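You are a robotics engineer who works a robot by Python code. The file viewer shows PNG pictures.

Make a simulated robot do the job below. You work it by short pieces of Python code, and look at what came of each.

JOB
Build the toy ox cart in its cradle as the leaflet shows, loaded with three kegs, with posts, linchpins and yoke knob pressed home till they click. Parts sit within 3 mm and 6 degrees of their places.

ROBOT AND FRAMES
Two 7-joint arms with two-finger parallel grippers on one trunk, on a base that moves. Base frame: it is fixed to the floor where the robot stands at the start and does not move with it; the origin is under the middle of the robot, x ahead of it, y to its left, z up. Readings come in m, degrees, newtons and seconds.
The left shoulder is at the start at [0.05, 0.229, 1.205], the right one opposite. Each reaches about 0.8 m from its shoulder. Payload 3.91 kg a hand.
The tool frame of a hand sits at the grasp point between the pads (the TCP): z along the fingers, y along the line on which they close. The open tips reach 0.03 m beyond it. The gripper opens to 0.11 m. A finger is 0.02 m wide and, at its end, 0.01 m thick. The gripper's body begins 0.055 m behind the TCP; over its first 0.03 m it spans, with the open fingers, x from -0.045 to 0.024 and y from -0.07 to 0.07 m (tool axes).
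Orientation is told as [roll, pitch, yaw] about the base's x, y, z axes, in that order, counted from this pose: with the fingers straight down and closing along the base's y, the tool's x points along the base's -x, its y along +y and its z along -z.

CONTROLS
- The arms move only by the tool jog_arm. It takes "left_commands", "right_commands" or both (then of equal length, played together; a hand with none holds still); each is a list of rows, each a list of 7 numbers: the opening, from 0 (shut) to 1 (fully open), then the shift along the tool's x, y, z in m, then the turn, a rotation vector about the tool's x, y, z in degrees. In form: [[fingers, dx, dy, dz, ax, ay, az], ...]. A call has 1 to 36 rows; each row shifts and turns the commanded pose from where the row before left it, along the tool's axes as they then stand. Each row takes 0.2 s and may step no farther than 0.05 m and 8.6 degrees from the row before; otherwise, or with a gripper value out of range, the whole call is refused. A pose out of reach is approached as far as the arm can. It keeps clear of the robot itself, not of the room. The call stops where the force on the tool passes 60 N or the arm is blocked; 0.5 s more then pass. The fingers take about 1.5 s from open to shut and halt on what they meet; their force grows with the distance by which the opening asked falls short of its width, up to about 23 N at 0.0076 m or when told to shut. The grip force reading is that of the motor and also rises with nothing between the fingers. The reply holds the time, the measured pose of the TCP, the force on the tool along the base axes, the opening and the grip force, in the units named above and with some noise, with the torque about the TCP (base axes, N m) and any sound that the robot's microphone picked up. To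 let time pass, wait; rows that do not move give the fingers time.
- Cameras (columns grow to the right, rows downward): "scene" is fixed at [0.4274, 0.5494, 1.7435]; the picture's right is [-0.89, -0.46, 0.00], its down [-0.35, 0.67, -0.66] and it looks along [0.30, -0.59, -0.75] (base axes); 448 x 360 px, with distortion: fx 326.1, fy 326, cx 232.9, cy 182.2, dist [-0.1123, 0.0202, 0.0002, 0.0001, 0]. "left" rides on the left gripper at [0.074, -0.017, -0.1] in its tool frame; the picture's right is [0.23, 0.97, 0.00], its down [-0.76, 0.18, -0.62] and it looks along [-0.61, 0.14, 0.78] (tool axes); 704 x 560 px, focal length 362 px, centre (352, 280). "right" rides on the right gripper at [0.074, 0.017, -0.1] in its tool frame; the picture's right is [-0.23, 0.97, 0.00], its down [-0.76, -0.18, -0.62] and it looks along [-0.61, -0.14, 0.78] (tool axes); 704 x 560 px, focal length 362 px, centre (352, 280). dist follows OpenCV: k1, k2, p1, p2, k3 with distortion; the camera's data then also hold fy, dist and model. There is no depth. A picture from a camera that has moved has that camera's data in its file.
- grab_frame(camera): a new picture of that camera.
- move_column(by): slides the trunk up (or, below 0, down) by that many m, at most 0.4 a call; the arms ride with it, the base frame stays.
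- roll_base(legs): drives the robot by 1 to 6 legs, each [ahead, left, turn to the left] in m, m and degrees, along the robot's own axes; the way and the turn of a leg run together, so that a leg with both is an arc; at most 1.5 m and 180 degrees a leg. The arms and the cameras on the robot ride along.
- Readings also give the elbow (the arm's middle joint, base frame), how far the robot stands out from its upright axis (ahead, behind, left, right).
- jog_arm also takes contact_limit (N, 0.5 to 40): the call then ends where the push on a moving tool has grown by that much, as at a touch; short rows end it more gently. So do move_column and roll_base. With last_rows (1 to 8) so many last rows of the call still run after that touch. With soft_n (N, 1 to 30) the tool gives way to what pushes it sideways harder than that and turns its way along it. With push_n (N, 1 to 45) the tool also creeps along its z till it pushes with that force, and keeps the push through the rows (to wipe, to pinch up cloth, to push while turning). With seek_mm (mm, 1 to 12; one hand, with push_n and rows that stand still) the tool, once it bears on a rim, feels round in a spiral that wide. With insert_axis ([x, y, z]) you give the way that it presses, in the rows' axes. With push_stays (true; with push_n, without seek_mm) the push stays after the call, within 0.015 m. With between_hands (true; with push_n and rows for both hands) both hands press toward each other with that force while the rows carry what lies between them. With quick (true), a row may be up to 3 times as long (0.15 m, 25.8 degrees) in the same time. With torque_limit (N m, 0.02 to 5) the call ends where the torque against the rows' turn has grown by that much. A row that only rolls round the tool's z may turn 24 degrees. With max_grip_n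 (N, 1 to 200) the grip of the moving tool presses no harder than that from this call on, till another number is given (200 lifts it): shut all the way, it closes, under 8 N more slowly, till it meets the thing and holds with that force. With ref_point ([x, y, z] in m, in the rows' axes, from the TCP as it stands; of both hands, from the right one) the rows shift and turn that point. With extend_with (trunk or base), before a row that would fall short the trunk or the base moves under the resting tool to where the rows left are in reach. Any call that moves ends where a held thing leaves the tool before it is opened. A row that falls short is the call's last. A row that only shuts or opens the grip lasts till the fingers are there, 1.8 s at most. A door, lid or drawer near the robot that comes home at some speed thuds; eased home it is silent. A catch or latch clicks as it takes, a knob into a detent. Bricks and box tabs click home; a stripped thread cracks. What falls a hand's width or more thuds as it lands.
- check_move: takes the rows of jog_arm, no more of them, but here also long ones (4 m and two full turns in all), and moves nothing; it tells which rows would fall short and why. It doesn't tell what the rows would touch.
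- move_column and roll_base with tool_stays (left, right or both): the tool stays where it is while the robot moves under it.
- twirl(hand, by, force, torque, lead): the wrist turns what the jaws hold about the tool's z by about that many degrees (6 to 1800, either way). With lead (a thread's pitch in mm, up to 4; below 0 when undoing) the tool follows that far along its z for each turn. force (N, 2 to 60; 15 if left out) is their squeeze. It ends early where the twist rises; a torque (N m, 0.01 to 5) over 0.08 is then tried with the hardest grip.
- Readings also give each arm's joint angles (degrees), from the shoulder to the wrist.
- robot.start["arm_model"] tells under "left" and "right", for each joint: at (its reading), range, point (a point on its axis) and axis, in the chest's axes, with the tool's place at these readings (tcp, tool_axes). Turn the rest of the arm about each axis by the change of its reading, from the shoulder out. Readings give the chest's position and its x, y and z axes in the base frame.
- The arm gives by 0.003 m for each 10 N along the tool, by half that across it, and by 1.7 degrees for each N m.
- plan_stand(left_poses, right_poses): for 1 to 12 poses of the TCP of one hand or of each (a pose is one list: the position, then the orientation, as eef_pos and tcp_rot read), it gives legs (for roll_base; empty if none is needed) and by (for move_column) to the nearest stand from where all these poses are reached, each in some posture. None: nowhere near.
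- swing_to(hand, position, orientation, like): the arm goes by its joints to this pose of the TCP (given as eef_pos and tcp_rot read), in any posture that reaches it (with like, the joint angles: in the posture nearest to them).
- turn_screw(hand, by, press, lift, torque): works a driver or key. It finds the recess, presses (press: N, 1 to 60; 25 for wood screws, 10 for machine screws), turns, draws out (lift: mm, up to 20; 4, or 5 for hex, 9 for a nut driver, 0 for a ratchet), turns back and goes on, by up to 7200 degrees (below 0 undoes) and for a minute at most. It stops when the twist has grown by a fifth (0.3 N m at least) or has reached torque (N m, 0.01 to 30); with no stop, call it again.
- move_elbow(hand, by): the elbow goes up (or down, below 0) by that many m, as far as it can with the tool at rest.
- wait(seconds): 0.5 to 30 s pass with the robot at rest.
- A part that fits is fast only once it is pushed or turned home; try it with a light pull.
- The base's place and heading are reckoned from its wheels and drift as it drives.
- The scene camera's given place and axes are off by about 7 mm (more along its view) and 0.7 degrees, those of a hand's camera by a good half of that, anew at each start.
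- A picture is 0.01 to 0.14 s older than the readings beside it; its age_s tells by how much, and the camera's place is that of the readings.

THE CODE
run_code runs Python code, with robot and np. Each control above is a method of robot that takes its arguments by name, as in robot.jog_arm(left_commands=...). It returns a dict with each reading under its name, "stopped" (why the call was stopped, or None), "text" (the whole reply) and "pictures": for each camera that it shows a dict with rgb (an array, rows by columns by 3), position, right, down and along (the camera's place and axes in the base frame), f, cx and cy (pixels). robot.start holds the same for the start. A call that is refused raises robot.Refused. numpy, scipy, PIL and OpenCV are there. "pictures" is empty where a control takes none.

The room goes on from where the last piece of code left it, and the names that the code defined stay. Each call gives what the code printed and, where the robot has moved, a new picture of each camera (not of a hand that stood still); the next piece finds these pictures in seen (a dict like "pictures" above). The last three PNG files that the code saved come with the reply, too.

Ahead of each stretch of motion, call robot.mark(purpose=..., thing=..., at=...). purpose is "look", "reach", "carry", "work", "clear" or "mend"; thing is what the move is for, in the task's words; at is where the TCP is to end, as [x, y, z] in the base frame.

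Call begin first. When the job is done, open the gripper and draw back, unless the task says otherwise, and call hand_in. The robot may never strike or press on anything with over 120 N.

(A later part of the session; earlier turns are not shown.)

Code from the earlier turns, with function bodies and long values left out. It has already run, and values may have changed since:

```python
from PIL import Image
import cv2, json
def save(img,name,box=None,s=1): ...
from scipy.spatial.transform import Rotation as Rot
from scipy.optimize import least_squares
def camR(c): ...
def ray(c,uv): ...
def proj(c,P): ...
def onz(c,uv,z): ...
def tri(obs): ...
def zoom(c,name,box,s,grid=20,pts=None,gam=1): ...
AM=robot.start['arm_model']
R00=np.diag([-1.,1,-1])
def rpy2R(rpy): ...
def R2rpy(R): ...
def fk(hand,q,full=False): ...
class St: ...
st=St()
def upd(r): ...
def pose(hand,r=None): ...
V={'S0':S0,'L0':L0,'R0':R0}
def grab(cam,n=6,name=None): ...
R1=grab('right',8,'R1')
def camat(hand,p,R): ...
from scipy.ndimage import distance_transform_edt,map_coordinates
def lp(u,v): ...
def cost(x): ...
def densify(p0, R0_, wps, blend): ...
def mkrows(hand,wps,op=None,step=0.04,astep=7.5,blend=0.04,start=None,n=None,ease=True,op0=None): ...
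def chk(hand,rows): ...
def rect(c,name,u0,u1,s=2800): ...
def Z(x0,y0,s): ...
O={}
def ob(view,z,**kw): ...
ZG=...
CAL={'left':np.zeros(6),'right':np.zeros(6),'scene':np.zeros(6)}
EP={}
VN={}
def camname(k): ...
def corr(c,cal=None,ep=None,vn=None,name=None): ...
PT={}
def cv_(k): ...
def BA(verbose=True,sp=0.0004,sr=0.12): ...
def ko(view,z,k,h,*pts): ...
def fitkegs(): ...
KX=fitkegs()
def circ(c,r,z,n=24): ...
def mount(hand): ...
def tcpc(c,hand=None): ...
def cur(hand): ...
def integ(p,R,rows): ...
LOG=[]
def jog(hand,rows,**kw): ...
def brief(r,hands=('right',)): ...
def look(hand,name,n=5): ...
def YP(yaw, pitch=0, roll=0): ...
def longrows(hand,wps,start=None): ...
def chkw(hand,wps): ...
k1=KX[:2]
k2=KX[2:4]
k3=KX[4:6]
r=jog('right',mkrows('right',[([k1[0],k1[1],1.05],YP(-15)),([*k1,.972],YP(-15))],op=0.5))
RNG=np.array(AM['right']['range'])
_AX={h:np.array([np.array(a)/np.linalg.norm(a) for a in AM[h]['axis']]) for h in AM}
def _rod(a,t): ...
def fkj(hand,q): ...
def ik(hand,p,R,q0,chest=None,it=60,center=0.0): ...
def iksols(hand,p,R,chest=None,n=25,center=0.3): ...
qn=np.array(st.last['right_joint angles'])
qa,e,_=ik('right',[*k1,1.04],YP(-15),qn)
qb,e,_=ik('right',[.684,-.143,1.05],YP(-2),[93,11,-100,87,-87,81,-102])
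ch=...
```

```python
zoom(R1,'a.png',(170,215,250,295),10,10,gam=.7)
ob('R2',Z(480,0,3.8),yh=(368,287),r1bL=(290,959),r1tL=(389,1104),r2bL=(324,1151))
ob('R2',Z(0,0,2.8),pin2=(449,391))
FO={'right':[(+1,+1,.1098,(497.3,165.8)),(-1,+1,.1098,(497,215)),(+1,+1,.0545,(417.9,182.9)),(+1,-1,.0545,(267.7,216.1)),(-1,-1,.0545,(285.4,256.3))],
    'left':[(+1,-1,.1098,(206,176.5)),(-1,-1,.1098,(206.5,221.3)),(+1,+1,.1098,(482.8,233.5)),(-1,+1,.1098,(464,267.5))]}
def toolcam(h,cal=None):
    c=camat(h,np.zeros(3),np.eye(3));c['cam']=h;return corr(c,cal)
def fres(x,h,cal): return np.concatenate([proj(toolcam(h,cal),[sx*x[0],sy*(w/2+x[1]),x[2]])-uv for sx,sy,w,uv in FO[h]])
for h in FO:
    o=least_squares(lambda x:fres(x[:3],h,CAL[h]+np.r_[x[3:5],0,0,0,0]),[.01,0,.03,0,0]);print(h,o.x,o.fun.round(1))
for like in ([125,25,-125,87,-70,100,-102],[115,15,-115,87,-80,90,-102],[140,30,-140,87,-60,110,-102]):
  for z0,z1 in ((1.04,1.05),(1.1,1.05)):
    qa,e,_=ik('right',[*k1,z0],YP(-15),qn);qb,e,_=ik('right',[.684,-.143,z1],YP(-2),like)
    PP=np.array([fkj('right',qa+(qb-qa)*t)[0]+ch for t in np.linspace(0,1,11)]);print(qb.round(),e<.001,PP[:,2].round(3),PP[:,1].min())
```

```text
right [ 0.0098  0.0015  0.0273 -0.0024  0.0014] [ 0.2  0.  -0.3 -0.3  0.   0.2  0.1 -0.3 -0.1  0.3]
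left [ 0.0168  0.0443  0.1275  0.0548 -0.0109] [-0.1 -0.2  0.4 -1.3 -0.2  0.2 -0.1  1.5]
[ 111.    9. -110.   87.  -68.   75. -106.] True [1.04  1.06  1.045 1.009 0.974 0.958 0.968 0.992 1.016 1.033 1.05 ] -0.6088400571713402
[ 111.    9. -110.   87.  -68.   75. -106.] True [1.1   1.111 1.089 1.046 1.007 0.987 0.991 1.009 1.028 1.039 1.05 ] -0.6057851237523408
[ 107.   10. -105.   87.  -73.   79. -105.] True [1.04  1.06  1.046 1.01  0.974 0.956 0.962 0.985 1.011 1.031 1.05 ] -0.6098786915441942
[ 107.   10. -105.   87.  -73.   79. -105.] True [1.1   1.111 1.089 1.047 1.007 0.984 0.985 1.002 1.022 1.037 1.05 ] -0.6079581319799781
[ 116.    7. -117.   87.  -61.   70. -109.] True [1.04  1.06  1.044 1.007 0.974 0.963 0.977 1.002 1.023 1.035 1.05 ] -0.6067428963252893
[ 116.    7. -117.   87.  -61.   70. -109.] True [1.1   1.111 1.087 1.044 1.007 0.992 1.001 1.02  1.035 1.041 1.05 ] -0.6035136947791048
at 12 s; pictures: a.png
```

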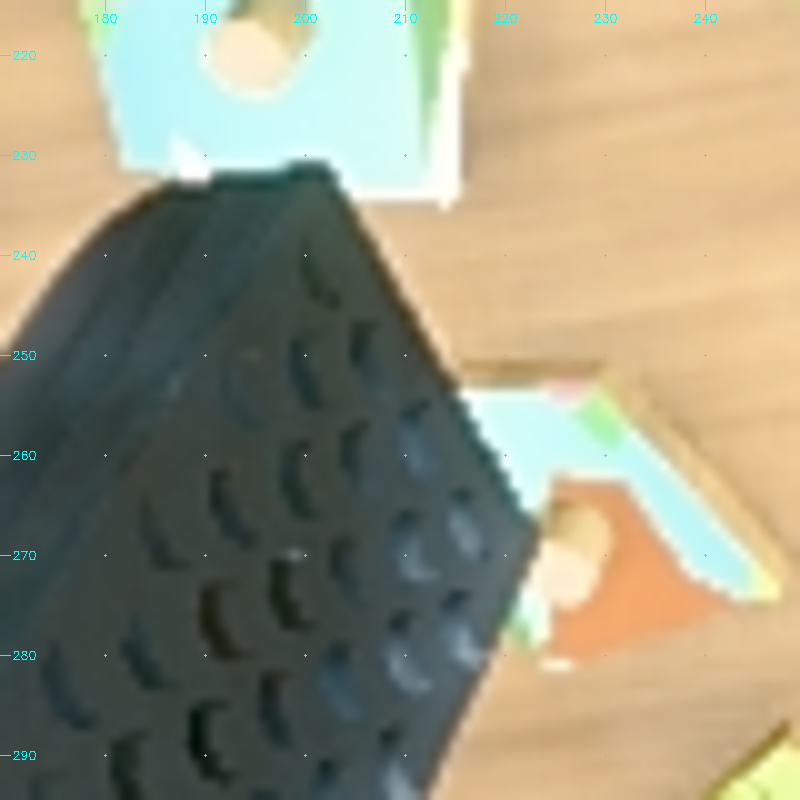

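```python
FO['right']+= [(+1,-1,.1098,(202.3,231.0)),(-1,-1,.1098,(223.8,267.8))]
FP=np.array([.01,0,.03])
def BA(verbose=True,sp=0.0005,sr=0.12,only=None):
    global FP
    zg={p:g for g,l in ZG.items() for p in l}
    names=[p for p in O if len(O[p])>=2 or (p in zg and len(O[p]))]
    views=sorted({v for p in names for v in O[p]}); eps=sorted({V[v]['ep'] for v in views if V[v]['ep'] not in (None,st.ep)})
    for p in names:
        if p not in PT and len(O[p])>=2: PT[p]=tri([(cv_(v),np.array(uv)) for v,uv in O[p].items()])[0]
    groups=sorted({zg[p] for p in names if p in zg}); z0={g:np.mean([PT[p][2] for p in ZG[g] if p in PT]) for g in groups}
    for p in names:
        if p not in PT: v,uv=list(O[p].items())[0];PT[p]=onz(cv_(v),uv,z0[zg[p]])
    idx={};x0=[];sig=[]
    def add(k,v,s): idx[k]=slice(len(x0),len(x0)+len(v));x0.extend(v);sig.extend(s)
    for h in CAL: add(h,CAL[h],[.005]*3+[np.radians(.35)]*3 if h!='scene' else [.007]*3+[np.radians(.6)]*3)
    add('fp',FP-[.01,0,.03],[.0005,.0015,.002])
    for e in eps: add(('e',e),EP.get(e,np.zeros(3)),[.008,.008,.01])
    for v in views: add(('v',v),VN.get(v,np.zeros(6)),[sp]*3+[np.radians(sr)]*3 if v[0]!='S' else [1e-5]*6)
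    for g in groups: add(('z',g),[z0[g]],[np.inf])
    for p in names: add(('p',p),PT[p][:2] if p in zg else PT[p],[np.inf]*(2 if p in zg else 3))
    x0=np.array(x0);sig=np.array(sig);pri=np.isfinite(sig)
    byv={v:[p for p in names if v in O[p]] for v in views};uvs={v:np.array([O[p][v] for p in byv[v]]) for v in views}
    def pts(x): return {p:(np.r_[x[idx['p',p]],x[idx['z',zg[p]]]] if p in zg else x[idx['p',p]]) for p in names}
    def res(x):
        P=pts(x);out=[]
        for v in views:
            e=V[v]['ep'];c=corr(V[v],x[idx[V[v]['cam']]],x[idx['e',e]] if e in eps else None,x[idx['v',v]])
            out.append((np.atleast_2d(proj(c,[P[p] for p in byv[v]]))-uvs[v]).ravel()/.35)
        for h in FO: out.append(fres(x[idx['fp']]+[.01,0,.03],h,x[idx[h]])/.5)
        r=np.concatenate(out); r=np.sign(r)*np.sqrt(8*(np.sqrt(1+r*r/4)-1))
        return np.r_[r,x[pri]/sig[pri]]
    x=x0.copy()
    for it in range(6):
        r0=res(x);J=np.array([(res(x+np.eye(1,len(x),i)[0]*1e-6)-r0)/1e-6 for i in range(len(x))]).T
        H=J.T@J+1e-3*np.eye(len(x));dx=-np.linalg.solve(H,J.T@r0);s=1
        while s>.05 and (res(x+s*dx)**2).sum()>(r0**2).sum(): s/=2
        x=x+s*dx
        if np.abs(s*dx).max()<3e-5:break
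    sd=np.sqrt(np.diag(np.linalg.inv(H)))
    for h in CAL: CAL[h]=x[idx[h]]
    for e in eps: EP[e]=x[idx['e',e]]
    for v in views: VN[v]=x[idx['v',v]]
    PT.update(pts(x));FP=x[idx['fp']]+[.01,0,.03]
    if verbose:
        for h in CAL: print(h,(CAL[h][:3]*1e3).round(1),np.degrees(CAL[h][3:]).round(2),'sd',(sd[idx[h]][:3]*1e3).round(1),np.degrees(sd[idx[h]][3:]).round(2))
        print('finger',FP,[np.abs(fres(FP,h,CAL[h])).max().round(1) for h in FO])
        for e in eps: print('ep',e,EP[e])
        for v in views:
            r=np.atleast_2d(proj(cv_(v),[PT[p] for p in byv[v]]))-uvs[v];n=np.linalg.norm(r,axis=1)
            print(v,'rms %.2f'%np.sqrt((n**2).mean()),(VN[v][:3]*1e3).round(1),np.degrees(VN[v][3:]).round(2),[(byv[v][i],r[i].round(1)) for i in np.where(n>1)[0]])
        print({g:(round(float(x[idx['z',g]][0]),4),round(float(sd[idx['z',g]][0]),4)) for g in groups})
z=Z(220,100,4.4)
ob('R2',z,kg1=(586,392),kg2=(686,993))
ob('R1',Z(370,100,9),kg1=(385,403),kg2=(257,1023))
ZG['kegtop']=['kg1','kg2']
BA()
ko('R2',z,0,0,(520,174),(583,152),(650,172));ko('R2',z,0,1,(452,345),(480,277),(530,240),(585,229),(640,240),(690,280),(719,350));ko('R2',z,1,0,(592,820),(630,785),(683,773),(735,786),(765,815));ko('R2',z,1,1,(585,955),(620,902),(683,882),(745,898),(781,945))
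KX=fitkegs();print(PT['kg1'],PT['kg2'])
c=cv_('R2');print('top dia',np.linalg.norm(onz(c,z(468,392),PT['kg1'][2])-onz(c,z(704,392),PT['kg1'][2])))
```

```text
left [ 1.1  1.3 -2. ] [-0.35  0.02  0.29] sd [0.5 0.4 1.5] [0.12 0.13 0.09]
right [-5.8  1.5  5.7] [ 0.15 -0.18  0.32] sd [0.4 0.4 1.5] [0.12 0.12 0.09]
scene [-1.5 -4.7  3.2] [-0.24  0.63  0.14] sd [4.2 3.1 4.5] [0.19 0.27 0.13]
finger [0.0096 0.0015 0.029 ] [np.float64(1.1), np.float64(1.4)]
ep 0 [ 0.0059 -0.0021  0.0019]
L0 rms 0.53 [ 0.1  0.2 -0.2] [0.03 0.02 0.03] [('roofF', array([-0.4, -1.8]))]
L1 rms 0.31 [-0.3 -0.1  0.3] [-0.06 -0.01  0.03] []
L2 rms 0.13 [-0.1  0.  -0.1] [ 0.03  0.03 -0.  ] []
R0 rms 0.36 [-0.1 -0.2  0.4] [-0.02 -0.06 -0.  ] []
R1 rms 0.23 [ 0.1  0.3 -0.5] [0.08 0.1  0.09] []
R2 rms 0.19 [ 0.2 -0.2  0.1] [-0.02 -0.1  -0.22] []
S0 rms 0.19 [-0. -0.  0.] [-0.  0.  0.] []
{'ax': (0.9212, 0.0017), 'bed': (0.9394, 0.0017), 'btop': (0.9037, 0.0017), 'kegtop': (0.9149, 0.0018), 'pin': (0.8812, 0.0018), 'pole': (0.9338, 0.002), 'ptop': (0.936, 0.0017), 'seat': (0.895, 0.0019), 'tray': (0.8681, 0.0018), 'w': (0.8795, 0.0021)}
[ 0.6816 -0.4699  0.7644 -0.4994  0.9085 -0.5243  0.8835  0.9074  0.0141] 0.0005481532506891576
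[ 0.6812 -0.4693  0.9149] [ 0.7639 -0.4988  0.9149]
top dia 0.0238311634242208
at 12 s; pictures: none, as the robot has not moved
```

```python
def grip(hand,o=0.0,**kw):
    return jog(hand,[[o,0,0,0,0,0,0]],**kw)
g=np.array([0.6812,-0.4695,.910])
robot.mark(purpose='reach',thing='keg',at=list(g))
r=jog('right',mkrows('right',[(g+[0,0,.035],YP(-15)),(g,YP(-15))],op=0.40,step=.022,blend=.01));brief(r)
r=grip('right',0,max_grip_n=15);brief(r)
c=look('right','R3')
```

```text
t=13.9 stopped=None err=[ 1.4  0.7 -0.3] [ 0.1 -0.   0.1]
 right p=[0.6826, -0.4688, 0.9097] rot=[0.1, 0.0, -14.9] F=[-0.4, 1.0, -0.2] T=[0.02, 0.01, 0.01] w=0.0438 g=0.1 q=[-59.8, 138.6, 23.3, 100.4, -68.6, 43.9, -128.6]
 | right joints allow a turn about the tool's z of: [300.0, -40.0] chest [0.2332, -0.1543, 1.2073]
t=14.9 stopped=None err=[ 1.3  0.6 -0.5] [ 0.1 -0.   0.1]
 right p=[0.6825, -0.4689, 0.9095] rot=[0.1, 0.0, -14.9] F=[0.1, -0.1, -0.3] T=[0.01, 0.0, 0.0] w=0.0298 g=13.9 q=[-59.8, 138.6, 23.3, 100.4, -68.7, 43.9, -128.6]
 | left_mean force: [-0.14, 0.18, 0.15]
 | right_mean force: [0.25, -0.2, 0.08]
 | right joints allow a turn about the tool's z of: [300.0, -40.0] chest [0.2332, -0.1543, 1.2072]
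R3 tcp by camera [ 0.6825 -0.4689  0.9089] [  0.14   0.05 -14.89]
at 15 s; pictures: scene, right
```

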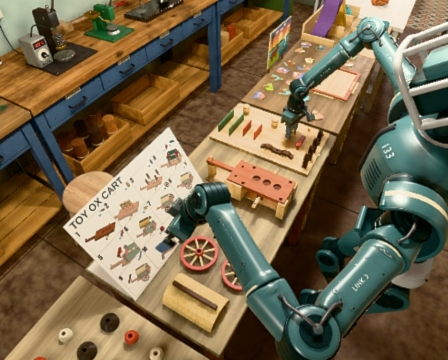

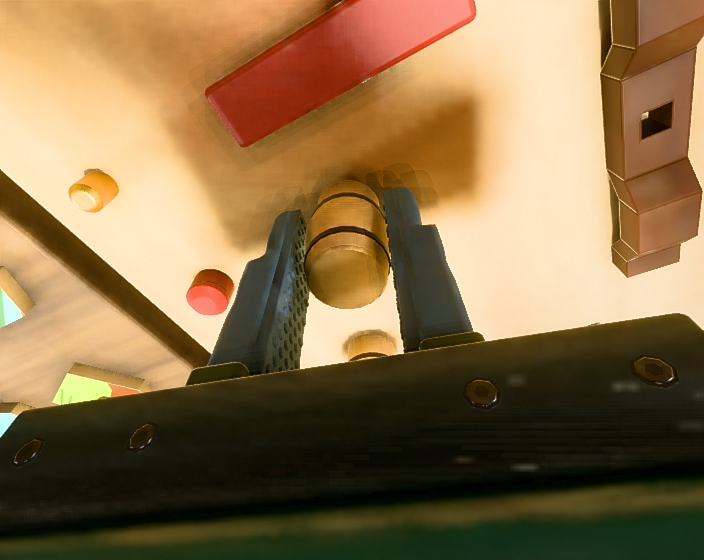

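```python
print(PT['k3'],PT['k2'],PT['k1'])
tgt=np.array([PT['k3'][0],PT['k3'][1],1.08])
robot.mark(purpose='carry',thing='keg',at=[tgt[0],tgt[1],.975])
p0,R0_=cur('right')
r=jog('right',mkrows('right',[(p0+[0,0,.06],R0_),(np.array([.675,-.47,1.14]),YP(-15))],step=.045));brief(r)
def swing(hand,p,R,like=None):
    kw=dict(hand=hand,position=list(map(float,p)),orientation=list(map(float,R2rpy(R))))
    if like is not None: kw['like']=list(map(float,like))
    r=upd(robot.swing_to(**kw));pp,RR=pose(hand);st.err=(pp-p,np.degrees(Rot.from_matrix(RR@R.T).as_rotvec()))
    st.cmd[hand]=(np.array(p,float),R) if not r['stopped'] and np.linalg.norm(st.err[0])<.005 else (pp,RR);return r
try:
    r=swing('right',tgt,YP(-2),[110,12,-105,87,-75,85,-105]);brief(r)
    c=look('right','R4')
except robot.Refused as e: print('refused',e)
```

```text
[ 0.6859 -0.1416  0.9394] [ 0.6481 -0.1403  0.9394] [ 0.6105 -0.139   0.9394]
t=16.7 stopped=None err=[ 2.9  0.4 -0.6] [ 0.1 -0.   0.1]
 right p=[0.6779, -0.4696, 1.1394] rot=[0.1, 0.0, -14.9] F=[0.1, 0.4, -0.9] T=[-0.01, 0.02, 0.0] w=0.0298 g=14.0 q=[-29.6, 134.5, 28.5, 100.7, -53.6, 75.5, -136.4]
 | right joints allow a turn about the tool's z of: [310.0, -40.0] chest [0.2332, -0.1542, 1.2072]
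refused it found no way there; nothing moved
at 17 s; pictures: scene, right
```

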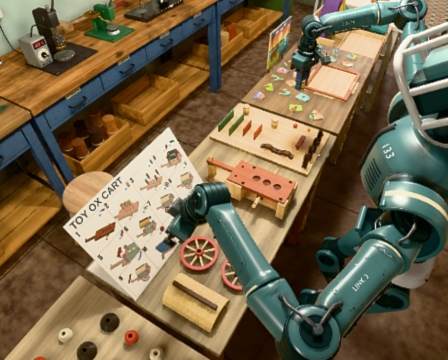

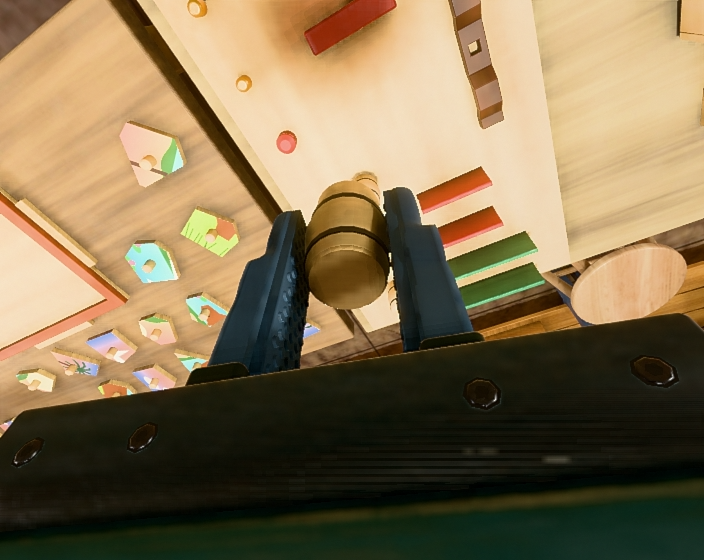

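```python
def cur(hand): return pose(hand)
c=look('right','R4')
qa=np.array(st.last['right_joint angles']);ch=np.array(st.last['chest position'])
for like in ([110,12,-105,87,-75,85,-105],[130,15,-130,87,-60,85,-105]):
  for tg in ([.686,-.1416,1.08],[.686,-.1416,1.04],[.686,-.1416,1.02],[.68,-.25,1.06],[.68,-.35,1.06],[.68,-.35,1.1]):
    qb,e,_=ik('right',tg,YP(-2),like)
    F=[fkj('right',qa+(qb-qa)*t) for t in np.linspace(0,1,21)]
    PP=np.array([f[0]+ch for f in F]);KB=np.array([f[0]+ch+f[1][:,2]*.043 for f in F])
    a=PP[0];d=PP[-1]-a;t=np.clip((PP-a)@d/(d@d),0,1);dev=np.linalg.norm(PP-a-t[:,None]*d,axis=1).max()
    i=KB[:,2].argmin();print(tg,qb.round(),'sink %.3f dev %.3f'%(min(PP[0,2],PP[-1,2])-PP[:,2].min(),dev),'lowest keg',KB[i].round(3))
```

```text
R4 tcp by camera [ 0.6762 -0.4687  1.1394] [  0.13   0.1  -14.92]
[0.686, -0.1416, 1.08] [ 108.   11. -102.   86.  -72.   83. -106.] sink 0.065 dev 0.155 lowest keg [ 0.688 -0.419  0.984]
[0.686, -0.1416, 1.04] [ 105.   10. -104.   87.  -75.   79. -105.] sink 0.049 dev 0.161 lowest keg [ 0.684 -0.418  0.96 ]
[0.686, -0.1416, 1.02] [ 103.   10. -106.   87.  -76.   78. -104.] sink 0.042 dev 0.165 lowest keg [ 0.689 -0.368  0.947]
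[0.68, -0.25, 1.06] [ 109.   29. -106.  101.  -75.   81. -110.] sink 0.041 dev 0.153 lowest keg [ 0.662 -0.422  0.984]
[0.68, -0.35, 1.06] [ 111.   45. -108.  106.  -77.   83. -121.] sink 0.037 dev 0.165 lowest keg [ 0.646 -0.454  0.985]
[0.68, -0.35, 1.1] [ 114.   45. -106.  104.  -73.   88. -122.] sink 0.052 dev 0.159 lowest keg [ 0.648 -0.454  1.011]
[0.686, -0.1416, 1.08] [ 120.    6. -118.   86.  -57.   72. -111.] sink 0.052 dev 0.143 lowest keg [ 0.691 -0.421  1.002]
[0.686, -0.1416, 1.04] [ 116.    5. -120.   87.  -60.   67. -110.] sink 0.033 dev 0.148 lowest keg [ 0.689 -0.417  0.979]
[0.686, -0.1416, 1.02] [ 115.    5. -121.   87.  -61.   65. -109.] sink 0.026 dev 0.152 lowest keg [ 0.687 -0.416  0.967]
[0.68, -0.25, 1.06] [ 123.   23. -124.  101.  -62.   68. -116.] sink 0.033 dev 0.143 lowest keg [ 0.67  -0.405  0.997]
[0.68, -0.35, 1.06] [ 127.   39. -130.  106.  -66.   70. -125.] sink 0.037 dev 0.156 lowest keg [ 0.654 -0.424  0.989]
[0.68, -0.35, 1.1] [ 130.   39. -128.  104.  -62.   75. -127.] sink 0.054 dev 0.152 lowest keg [ 0.649 -0.461  1.013]
at 17 s; pictures: none, as the robot has not moved
```

```python
try:
    r=swing('right',np.array([.686,-.1416,1.035]),YP(-2),[116,6,-119,87,-60,67,-110]);brief(r)
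    c=look('right','R5')
except robot.Refused as e: print('refused',e)
```

```text
refused it found no way there; nothing moved
at 17 s; pictures: scene
```

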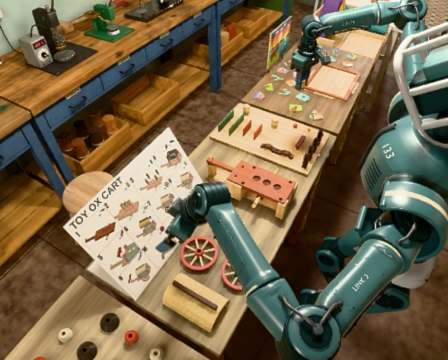

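```python
for tg,like in (([.684,-.2,1.05],[112,19,-112,95,-68,75,-110]),([.68,-.25,1.05],[109,29,-106,101,-75,81,-110]),([.68,-.35,1.06],[111,45,-108,106,-77,83,-121])):
    try:
        r=swing('right',np.array(tg),YP(-2),like);brief(r)
        c=look('right','R5');break
    except robot.Refused as e: print('refused',tg,e)
```

```text
refused [0.684, -0.2, 1.05] it found no way there; nothing moved
refused [0.68, -0.25, 1.05] it found no way there; nothing moved
refused [0.68, -0.35, 1.06] it found no way there; nothing moved
at 17 s; pictures: scene
```

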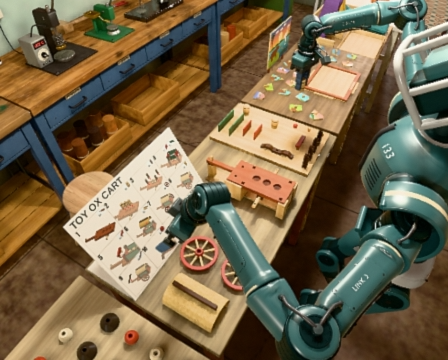

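```python
for tg in ([.686,-.1416,1.05],[.686,-.1416,1.1],[.686,-.1416,1.2]):
    try:
        r=swing('right',np.array(tg),YP(-2));brief(r)
        c=look('right','R5');break
    except robot.Refused as e: print('refused',tg,e)
```

```text
refused [0.686, -0.1416, 1.05] it found no way there; nothing moved
t=23.3 stopped=None err=[ 1.4  0.  -1.3] [-0.2  0.  -0.2]
 right p=[0.6874, -0.1416, 1.0987] rot=[-0.2, 0.0, -2.2] F=[0.5, -0.1, -0.6] T=[-0.02, -0.03, 0.01] w=0.0298 g=14.0 q=[106.6, 11.2, -96.4, 85.0, -73.6, 88.7, -104.9] chest [0.2336, -0.1542, 1.2057]
R5 tcp by camera [ 0.6861 -0.1409  1.1   ] [-0.17 -0.01 -2.22]
at 23 s; pictures: scene, right
```

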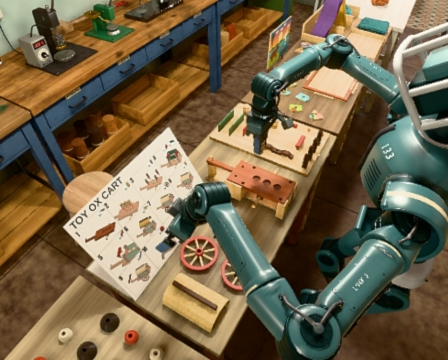

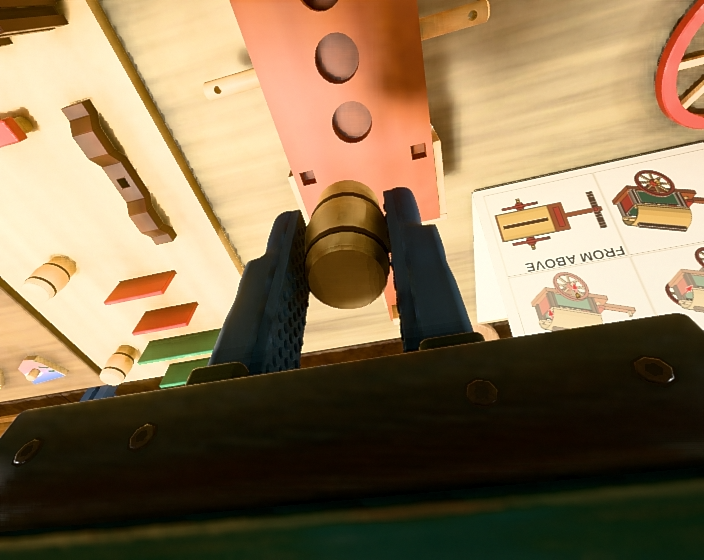

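```python
def cur(hand): return st.cmd[hand]
def rebase(hand):
    c=robot.grab_frame(camera=hand)['pictures'][hand];st.cmd[hand]=tcpc(c,hand);return st.cmd[hand]
def jog(hand,rows,**kw):
    r=upd(robot.jog_arm(**{hand+'_commands':rows},**kw)); st.open[hand]=rows[-1][0]
    tgt=integ(*st.cmd[hand],rows); p,R=rebase(hand)
    st.err=(p-tgt[0],np.degrees(Rot.from_matrix(R@tgt[1].T).as_rotvec()))
    if not(r['stopped'] or 'push_n' in kw or 'soft_n' in kw or np.linalg.norm(st.err[0])>0.005): st.cmd[hand]=tgt
    st.tcp=(p,R);LOG.append((hand,tgt,r['text']))
    return r
from scipy.ndimage import gaussian_filter
def Rz(d): return Rot.from_euler('z',d,degrees=True).as_matrix()
def sh_circ(r,n=40,a0=0,a1=360):
    a=np.radians(np.linspace(a0,a1,n,endpoint=(a1-a0)<360));return np.c_[r*np.cos(a),r*np.sin(a),0*a],np.c_[-np.sin(a),np.cos(a),0*a]
def sh_poly(P,n=8,m=.15,closed=True):
    P=np.array(P,float);X=[];T=[]
    for i in range(len(P) if closed else len(P)-1):
        a,b=P[i],P[(i+1)%len(P)]
        for t in np.linspace(m,1-m,n): X.append(a+(b-a)*t);T.append((b-a)/np.linalg.norm(b-a))
    return np.array(X),np.array(T)
def sh_rect(a,b,yaw,n=8,m=.15): return sh_poly(np.array([[a,b,0],[-a,b,0],[-a,-b,0],[a,-b,0]])/2@Rz(yaw).T,n,m)
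def fimg(c):
    if '_f' not in c: c['_f']=[gaussian_filter(c['rgb'][...,k].astype(float),.55) for k in range(3)]
    return c['_f']
def samp(c,uv): return np.stack([map_coordinates(f,[uv[...,1],uv[...,0]],order=1,mode='nearest') for f in fimg(c)],-1)
def gmag(c,uv,n): return np.linalg.norm(samp(c,uv+.6*n)-samp(c,uv-.6*n),axis=-1)
def edgefind(c,uv,n,w):
    s=np.arange(-w,w+.01,.25);g=gmag(c,uv[:,None]+s[None,:,None]*n[:,None],n[:,None]);g=gaussian_filter(g,(0,1.2))
    i=np.clip((g*np.exp(-.5*(s/w)**2*.5)).argmax(1),1,len(s)-2);k=np.arange(len(uv));a,b,d=g[k,i-1],g[k,i],g[k,i+1]
    off=np.clip(.5*(a-d)/np.minimum(a-2*b+d,-1e-6),-1,1);return s[i]+.25*off,b
def match(view,X0,shape,rad=5,scale=True,c=None):
    im=V[view];c=c or cv_(view);X,T=shape;uv=proj(c,X0+X);t=proj(c,X0+X+T*1e-4)-uv;t/=np.linalg.norm(t,axis=1)[:,None];n=np.c_[t[:,1],-t[:,0]];u0=proj(c,X0)
    ok=(uv>1).all(1)&(uv[:,0]<702);uv,n=uv[ok],n[ok]
    g=np.arange(-rad,rad+.01,.5);D=np.stack(np.meshgrid(g,g),-1).reshape(-1,2)
    sc=np.sqrt(gmag(im,uv[None]+D[:,None],n[None])).mean(1);d=D[sc.argmax()].copy();s=0
    for w in (2,1.5,1.25):
        q=uv+d+s*(uv-u0);e,m=edgefind(im,q,n,w);A=np.c_[n,((uv-u0)*n).sum(1)*scale];W=np.minimum(m,np.median(m))/np.median(m);x=np.zeros(3)
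        for it in range(5):
            ww=W/(1+((e-A@x)/.35)**2);x=np.linalg.solve(A.T@(A*ww[:,None])+np.diag([1e-3,1e-3,1]),A.T@(ww*e))
        d+=x[:2];s+=x[2]
    return u0+d,1+s,np.median(np.abs(e-A@x)),uv+d+s*(uv-u0)
SH={}
def cartshapes(yaw):
    for k in ('k1','k2','k3'): SH[k]=sh_circ(.0132)
    for k in ('hRL','hRR','hFL','hFR'): SH[k]=sh_rect(.0096,.0096,yaw)
    for k in ('sL','sR'): SH[k]=sh_circ(.0036)
    for k in ('axL','axR'): SH[k]=sh_circ(.0022)
cartshapes(-1.8);SH['yh']=sh_rect(.009,.009,-1.8)
def auto(items,rad=5,name='a.png',store=True,tile=200):
    tiles=[]
    for view,ks in items:
        for k in ks.split():
            u,s,res,q=match(view,PT[k],SH[k],rad);pr=proj(cv_(view),PT[k])
            if store: O.setdefault(k,{})[view]=tuple(u)
            h=max(8,int(np.abs(q-u).max()*1.5));M=np.array([[tile/(2*h),0,tile/2-u[0]*tile/(2*h)],[0,tile/(2*h),tile/2-u[1]*tile/(2*h)]])
            t=cv2.warpAffine(V[view]['rgb'],M,(tile,tile),flags=cv2.INTER_CUBIC)
            for p in q@M[:,:2].T+M[:,2]: cv2.circle(t,(int(round(p[0])),int(round(p[1]))),1,(0,255,255),-1)
            cv2.putText(t,'%s %s s%.2f'%(view,k,s),(2,12),0,.42,(0,0,255),1);cv2.putText(t,'%.1f %.1f r%.2f'%(*(u-pr),res),(2,tile-4),0,.42,(0,0,255),1);tiles.append(t)
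    while len(tiles)%6: tiles.append(np.zeros((tile,tile,3),np.uint8))
    Image.fromarray(np.vstack([np.hstack(tiles[i:i+6]) for i in range(0,len(tiles),6)])).save(name)
auto([('R5','k2 k3 hFL hFR axL axR yh'),('R4','yh'),('R3','yh'),('R2','yh'),('R1','yh hFR sR axR'),('L1','yh k1 k2 k3 hRL hFL hFR sL sR axL axR')])
zoom(V['R4'],'b.png',(170,0,570,310),3)
zoom(V['R5'],'c.png',(0,80,300,400),3.6)
```

```text
at 23 s; pictures: a.png, b.png, c.png
```

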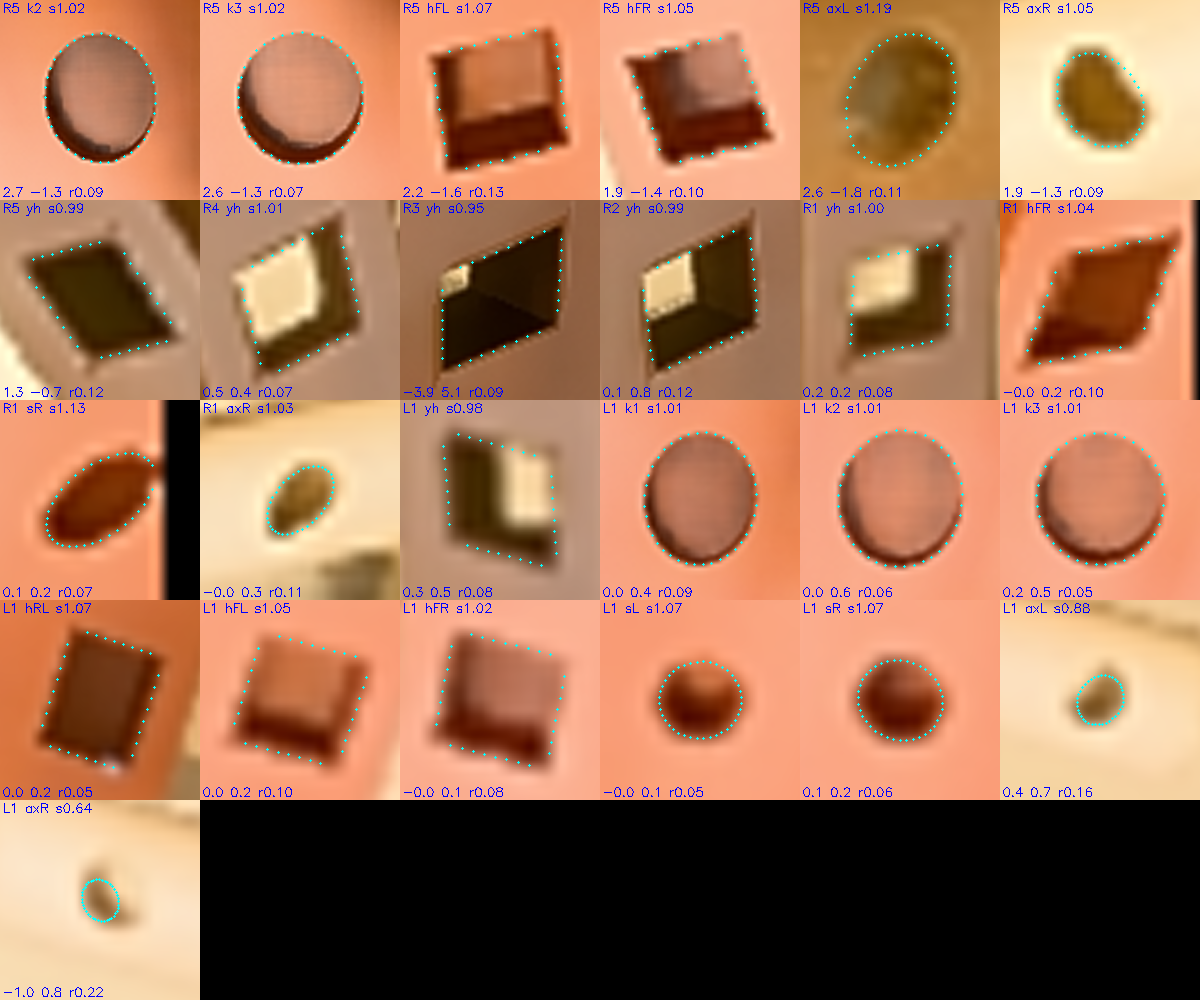

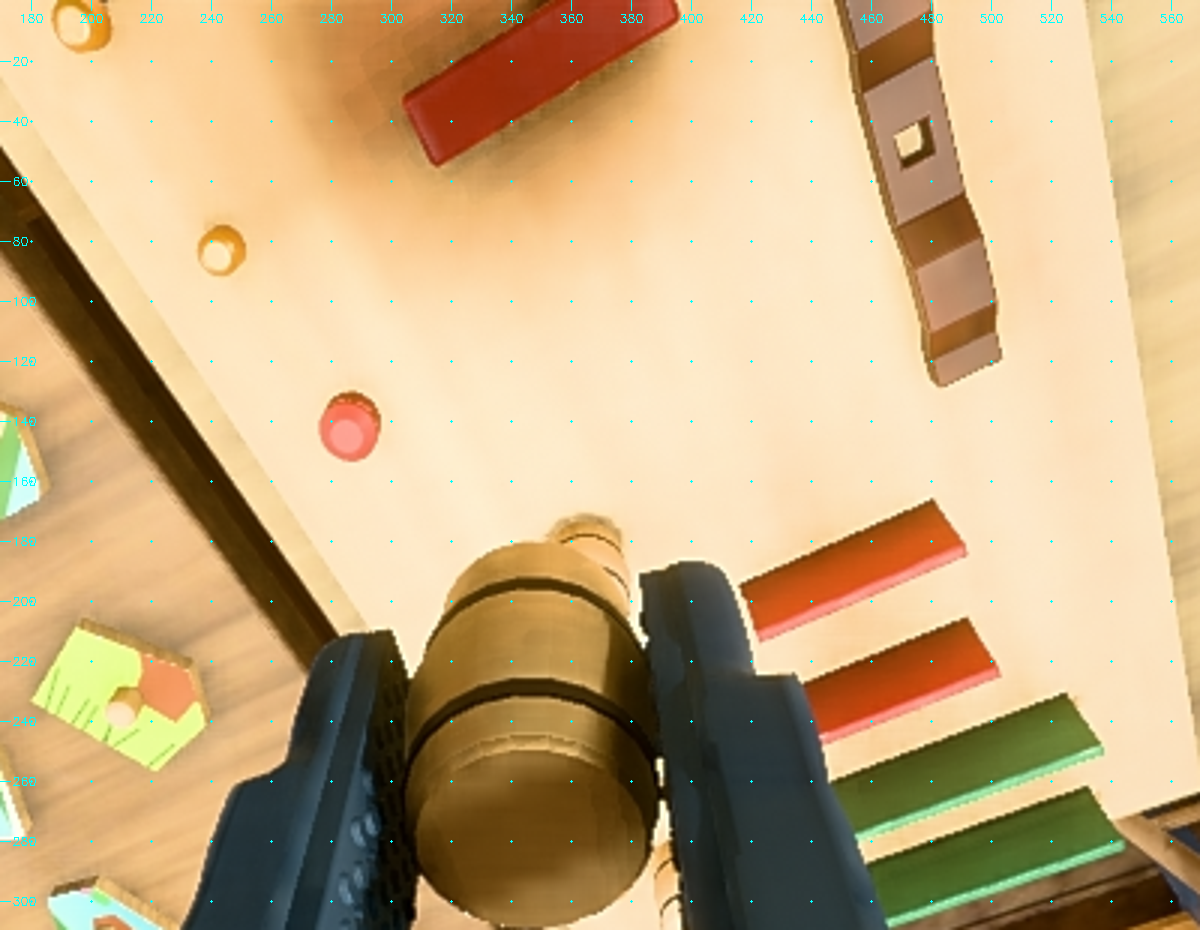

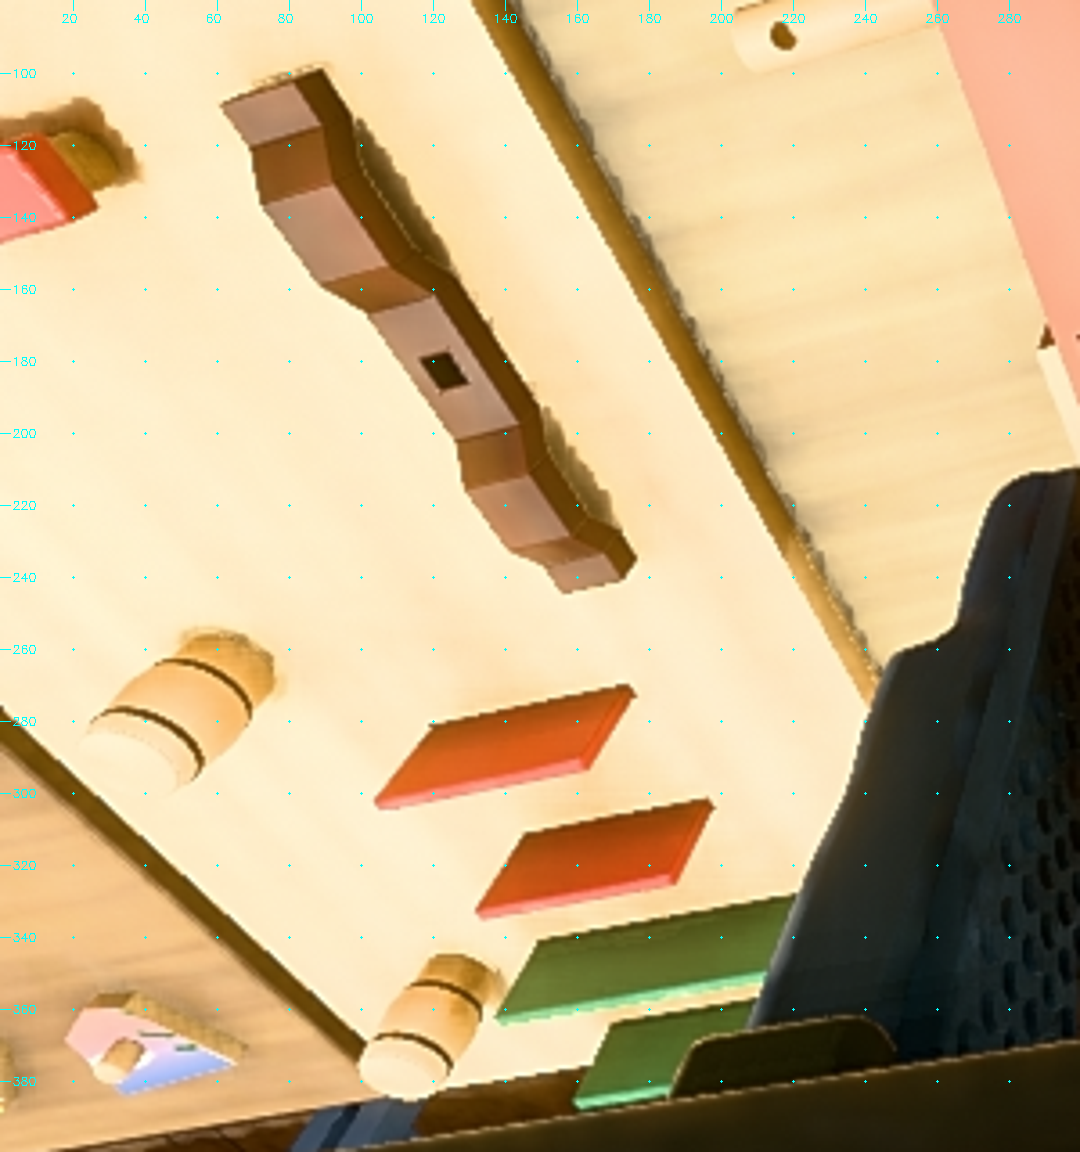

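```python
ob('L1',Z(250,0,4.2),axR=(114,274),axL=(792,472))
ob('R4',Z(170,0,3),pin1=(76,27),pin2=(218,256),knob=(347,435),r1bL=(933,499),r1bR=(740,584),r2bL=(968,617),g1bL=(1066,693),g2bL=(1088,786))
ob('R5',Z(0,80,3.6),r1bR=(431,725),r2bR=(525,833),g1bR=(538,940),g2bR=(610,1022),r1bL=(629,684),r2bL=(708,799))
SH['pin1']=SH['pin2']=sh_circ(.0036);SH['knob']=sh_circ(.0052);SH['kg1']=SH['kg2']=sh_circ(.0119)
for k in ('hRL','hRR','hFL','hFR'): SH[k]=sh_rect(.01,.01,-1.8)
auto([('R3','pin2 knob'),('R2','pin2 kg1 kg2'),('R4','pin1 pin2 knob')],rad=7,store=False)
zoom(V['R3'],'b.png',(40,140,260,330),5)
BA()
for k in 'k1 k2 k3 hRL hRR hFL hFR kg1 kg2'.split(): print(k,PT[k])
```

```text
left [ 1.1  1.4 -1.8] [-0.33  0.    0.28] sd [0.5 0.4 1.5] [0.11 0.13 0.09]
right [-5.8  1.4  6. ] [ 0.11 -0.21  0.27] sd [0.4 0.3 1.5] [0.09 0.1  0.07]
scene [-1.6 -2.4  2.8] [-0.3   0.65  0.18] sd [4.2 2.9 4.5] [0.19 0.26 0.12]
finger [0.0096 0.0015 0.029 ] [np.float64(1.0), np.float64(1.4)]
ep 0 [ 0.0056 -0.0016  0.0021]
L0 rms 0.53 [ 0.1  0.3 -0.2] [0.03 0.03 0.06] [('roofF', array([-0.4, -1.8]))]
L1 rms 0.31 [-0.4  0.1  0.4] [-0.04 -0.02  0.06] []
L2 rms 0.16 [-0.   0.2 -0.2] [0.07 0.04 0.03] []
R0 rms 0.37 [-0.1 -0.3  0.4] [-0.09 -0.05 -0.03] []
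R1 rms 0.24 [ 0.2  0.2 -0.4] [0.04 0.1  0.1 ] []
R2 rms 0.24 [ 0.5 -0.3 -0.2] [-0.04 -0.11 -0.19] []
R3 rms 0.09 [-0.5  0.6  0. ] [0.08 0.06 0.08] []
R4 rms 0.31 [-0.2 -0.   0.2] [ 0.02 -0.04 -0.09] []
R5 rms 0.20 [ 0.4 -0.8 -0.1] [-0.06 -0.03 -0.  ] []
S0 rms 0.18 [-0. -0.  0.] [-0.  0.  0.] []
{'ax': (0.9203, 0.0016), 'bed': (0.9384, 0.0016), 'btop': (0.903, 0.0016), 'kegtop': (0.9144, 0.0018), 'pin': (0.8806, 0.0017), 'pole': (0.9338, 0.0019), 'ptop': (0.9352, 0.0016), 'seat': (0.8943, 0.0018), 'tray': (0.8675, 0.0016), 'w': (0.8785, 0.0019)}
k1 [ 0.6108 -0.1385  0.9384]
k2 [ 0.6487 -0.1397  0.9384]
k3 [ 0.6864 -0.1408  0.9384]
hRL [ 0.5823 -0.0967  0.9384]
hRR [ 0.5799 -0.1789  0.9384]
hFL [ 0.7176 -0.1008  0.9384]
hFR [ 0.7153 -0.1827  0.9384]
kg1 [ 0.6817 -0.4695  0.9144]
kg2 [ 0.7644 -0.4989  0.9144]
at 23 s; pictures: a.png, b.png
```

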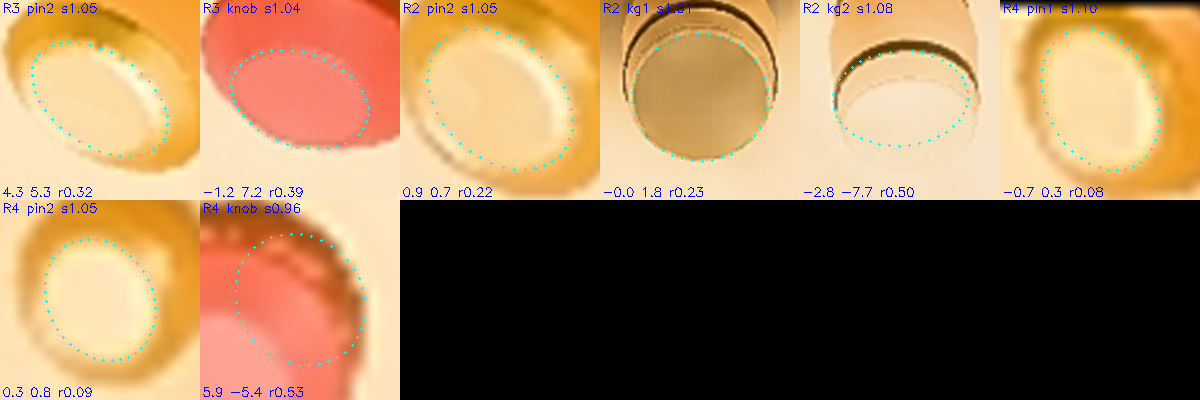

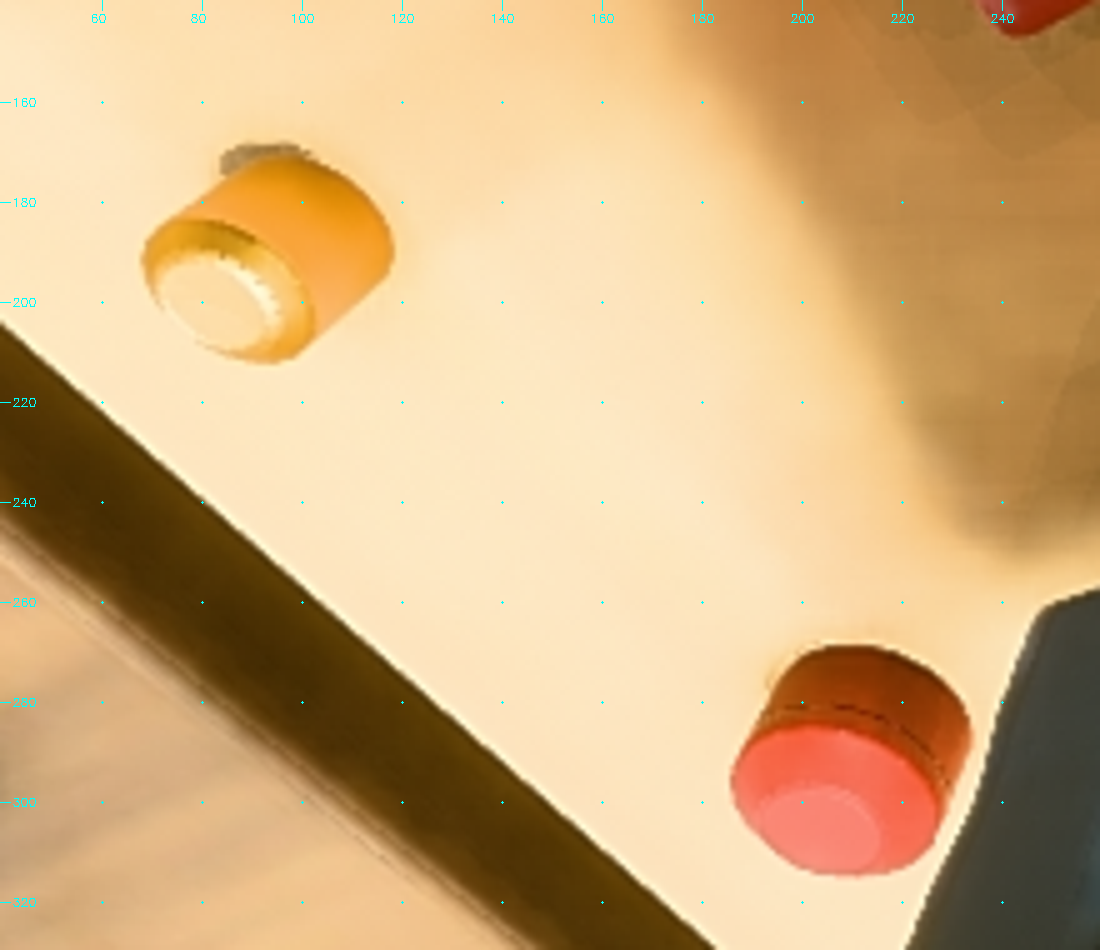

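```python
ob('R3',Z(40,140,5),pin2=(215,303),knob=(818,828))
def onplane(c,uv,p0,n):
    d=ray(c,uv);p=np.array(c['position']);return p+d*((np.array(p0)-p)@n)/(d@n)
def fitcircle(c,uvs,r,z0):
    o=least_squares(lambda x:[np.linalg.norm(onz(c,uv,x[2])[:2]-x[:2])-r for uv in uvs],[0,0,z0]);return o.x,np.std(o.fun)
z=Z(170,0,3);tc=toolcam('right')
pp=[z(*p) for p in [(415,835),(648,835),(532,927),(532,752),(450,775),(615,775),(450,900),(615,900)]]
print(fitcircle(tc,pp,.0120,-.005))
o=least_squares(lambda x:[np.linalg.norm(onz(tc,uv,-.0055)[:2]-x[:2])-x[2] for uv in pp],[0,0,.012]);print(o.x)
off=o.x[:2]
R=YP(-2);tg=np.array([*PT['k3'][:2],.992])-R@np.r_[off,0]
robot.mark(purpose='carry',thing='keg',at=[tg[0],tg[1],.975])
r=jog('right',mkrows('right',[(tg,R)],step=.035));brief(r)
c=look('right','R6')
auto([('R6','k1 k2 hFL hFR axL axR')],rad=6)
zoom(V['R6'],'b.png',(260,110,440,330),5,pts=proj(cv_('R6'),PT['k3']+SH['k3'][0]))
```

```text
(array([-0.0011,  0.0001, -0.0056]), np.float64(0.0001800490924020321))
[-0.0012  0.0001  0.012 ]
t=24.7 stopped=None err=[0.2 1.4 1. ] [-0.1  0.   0.2]
 right p=[0.6864, -0.1409, 0.9928] rot=[-0.1, 0.0, -1.8] F=[-0.6, 0.7, -0.6] T=[0.01, -0.02, -0.02] w=0.0298 g=13.7 q=[96.7, 10.8, -102.6, 87.1, -82.8, 79.2, -103.0]
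 | right joints allow a turn about the tool's z of: [280.0, -70.0] chest [0.2338, -0.1542, 1.2056]
R6 tcp by camera [ 0.6854 -0.1395  0.993 ] [-0.08  0.01 -1.78]
at 25 s; pictures: scene, right, a.png, b.png
```

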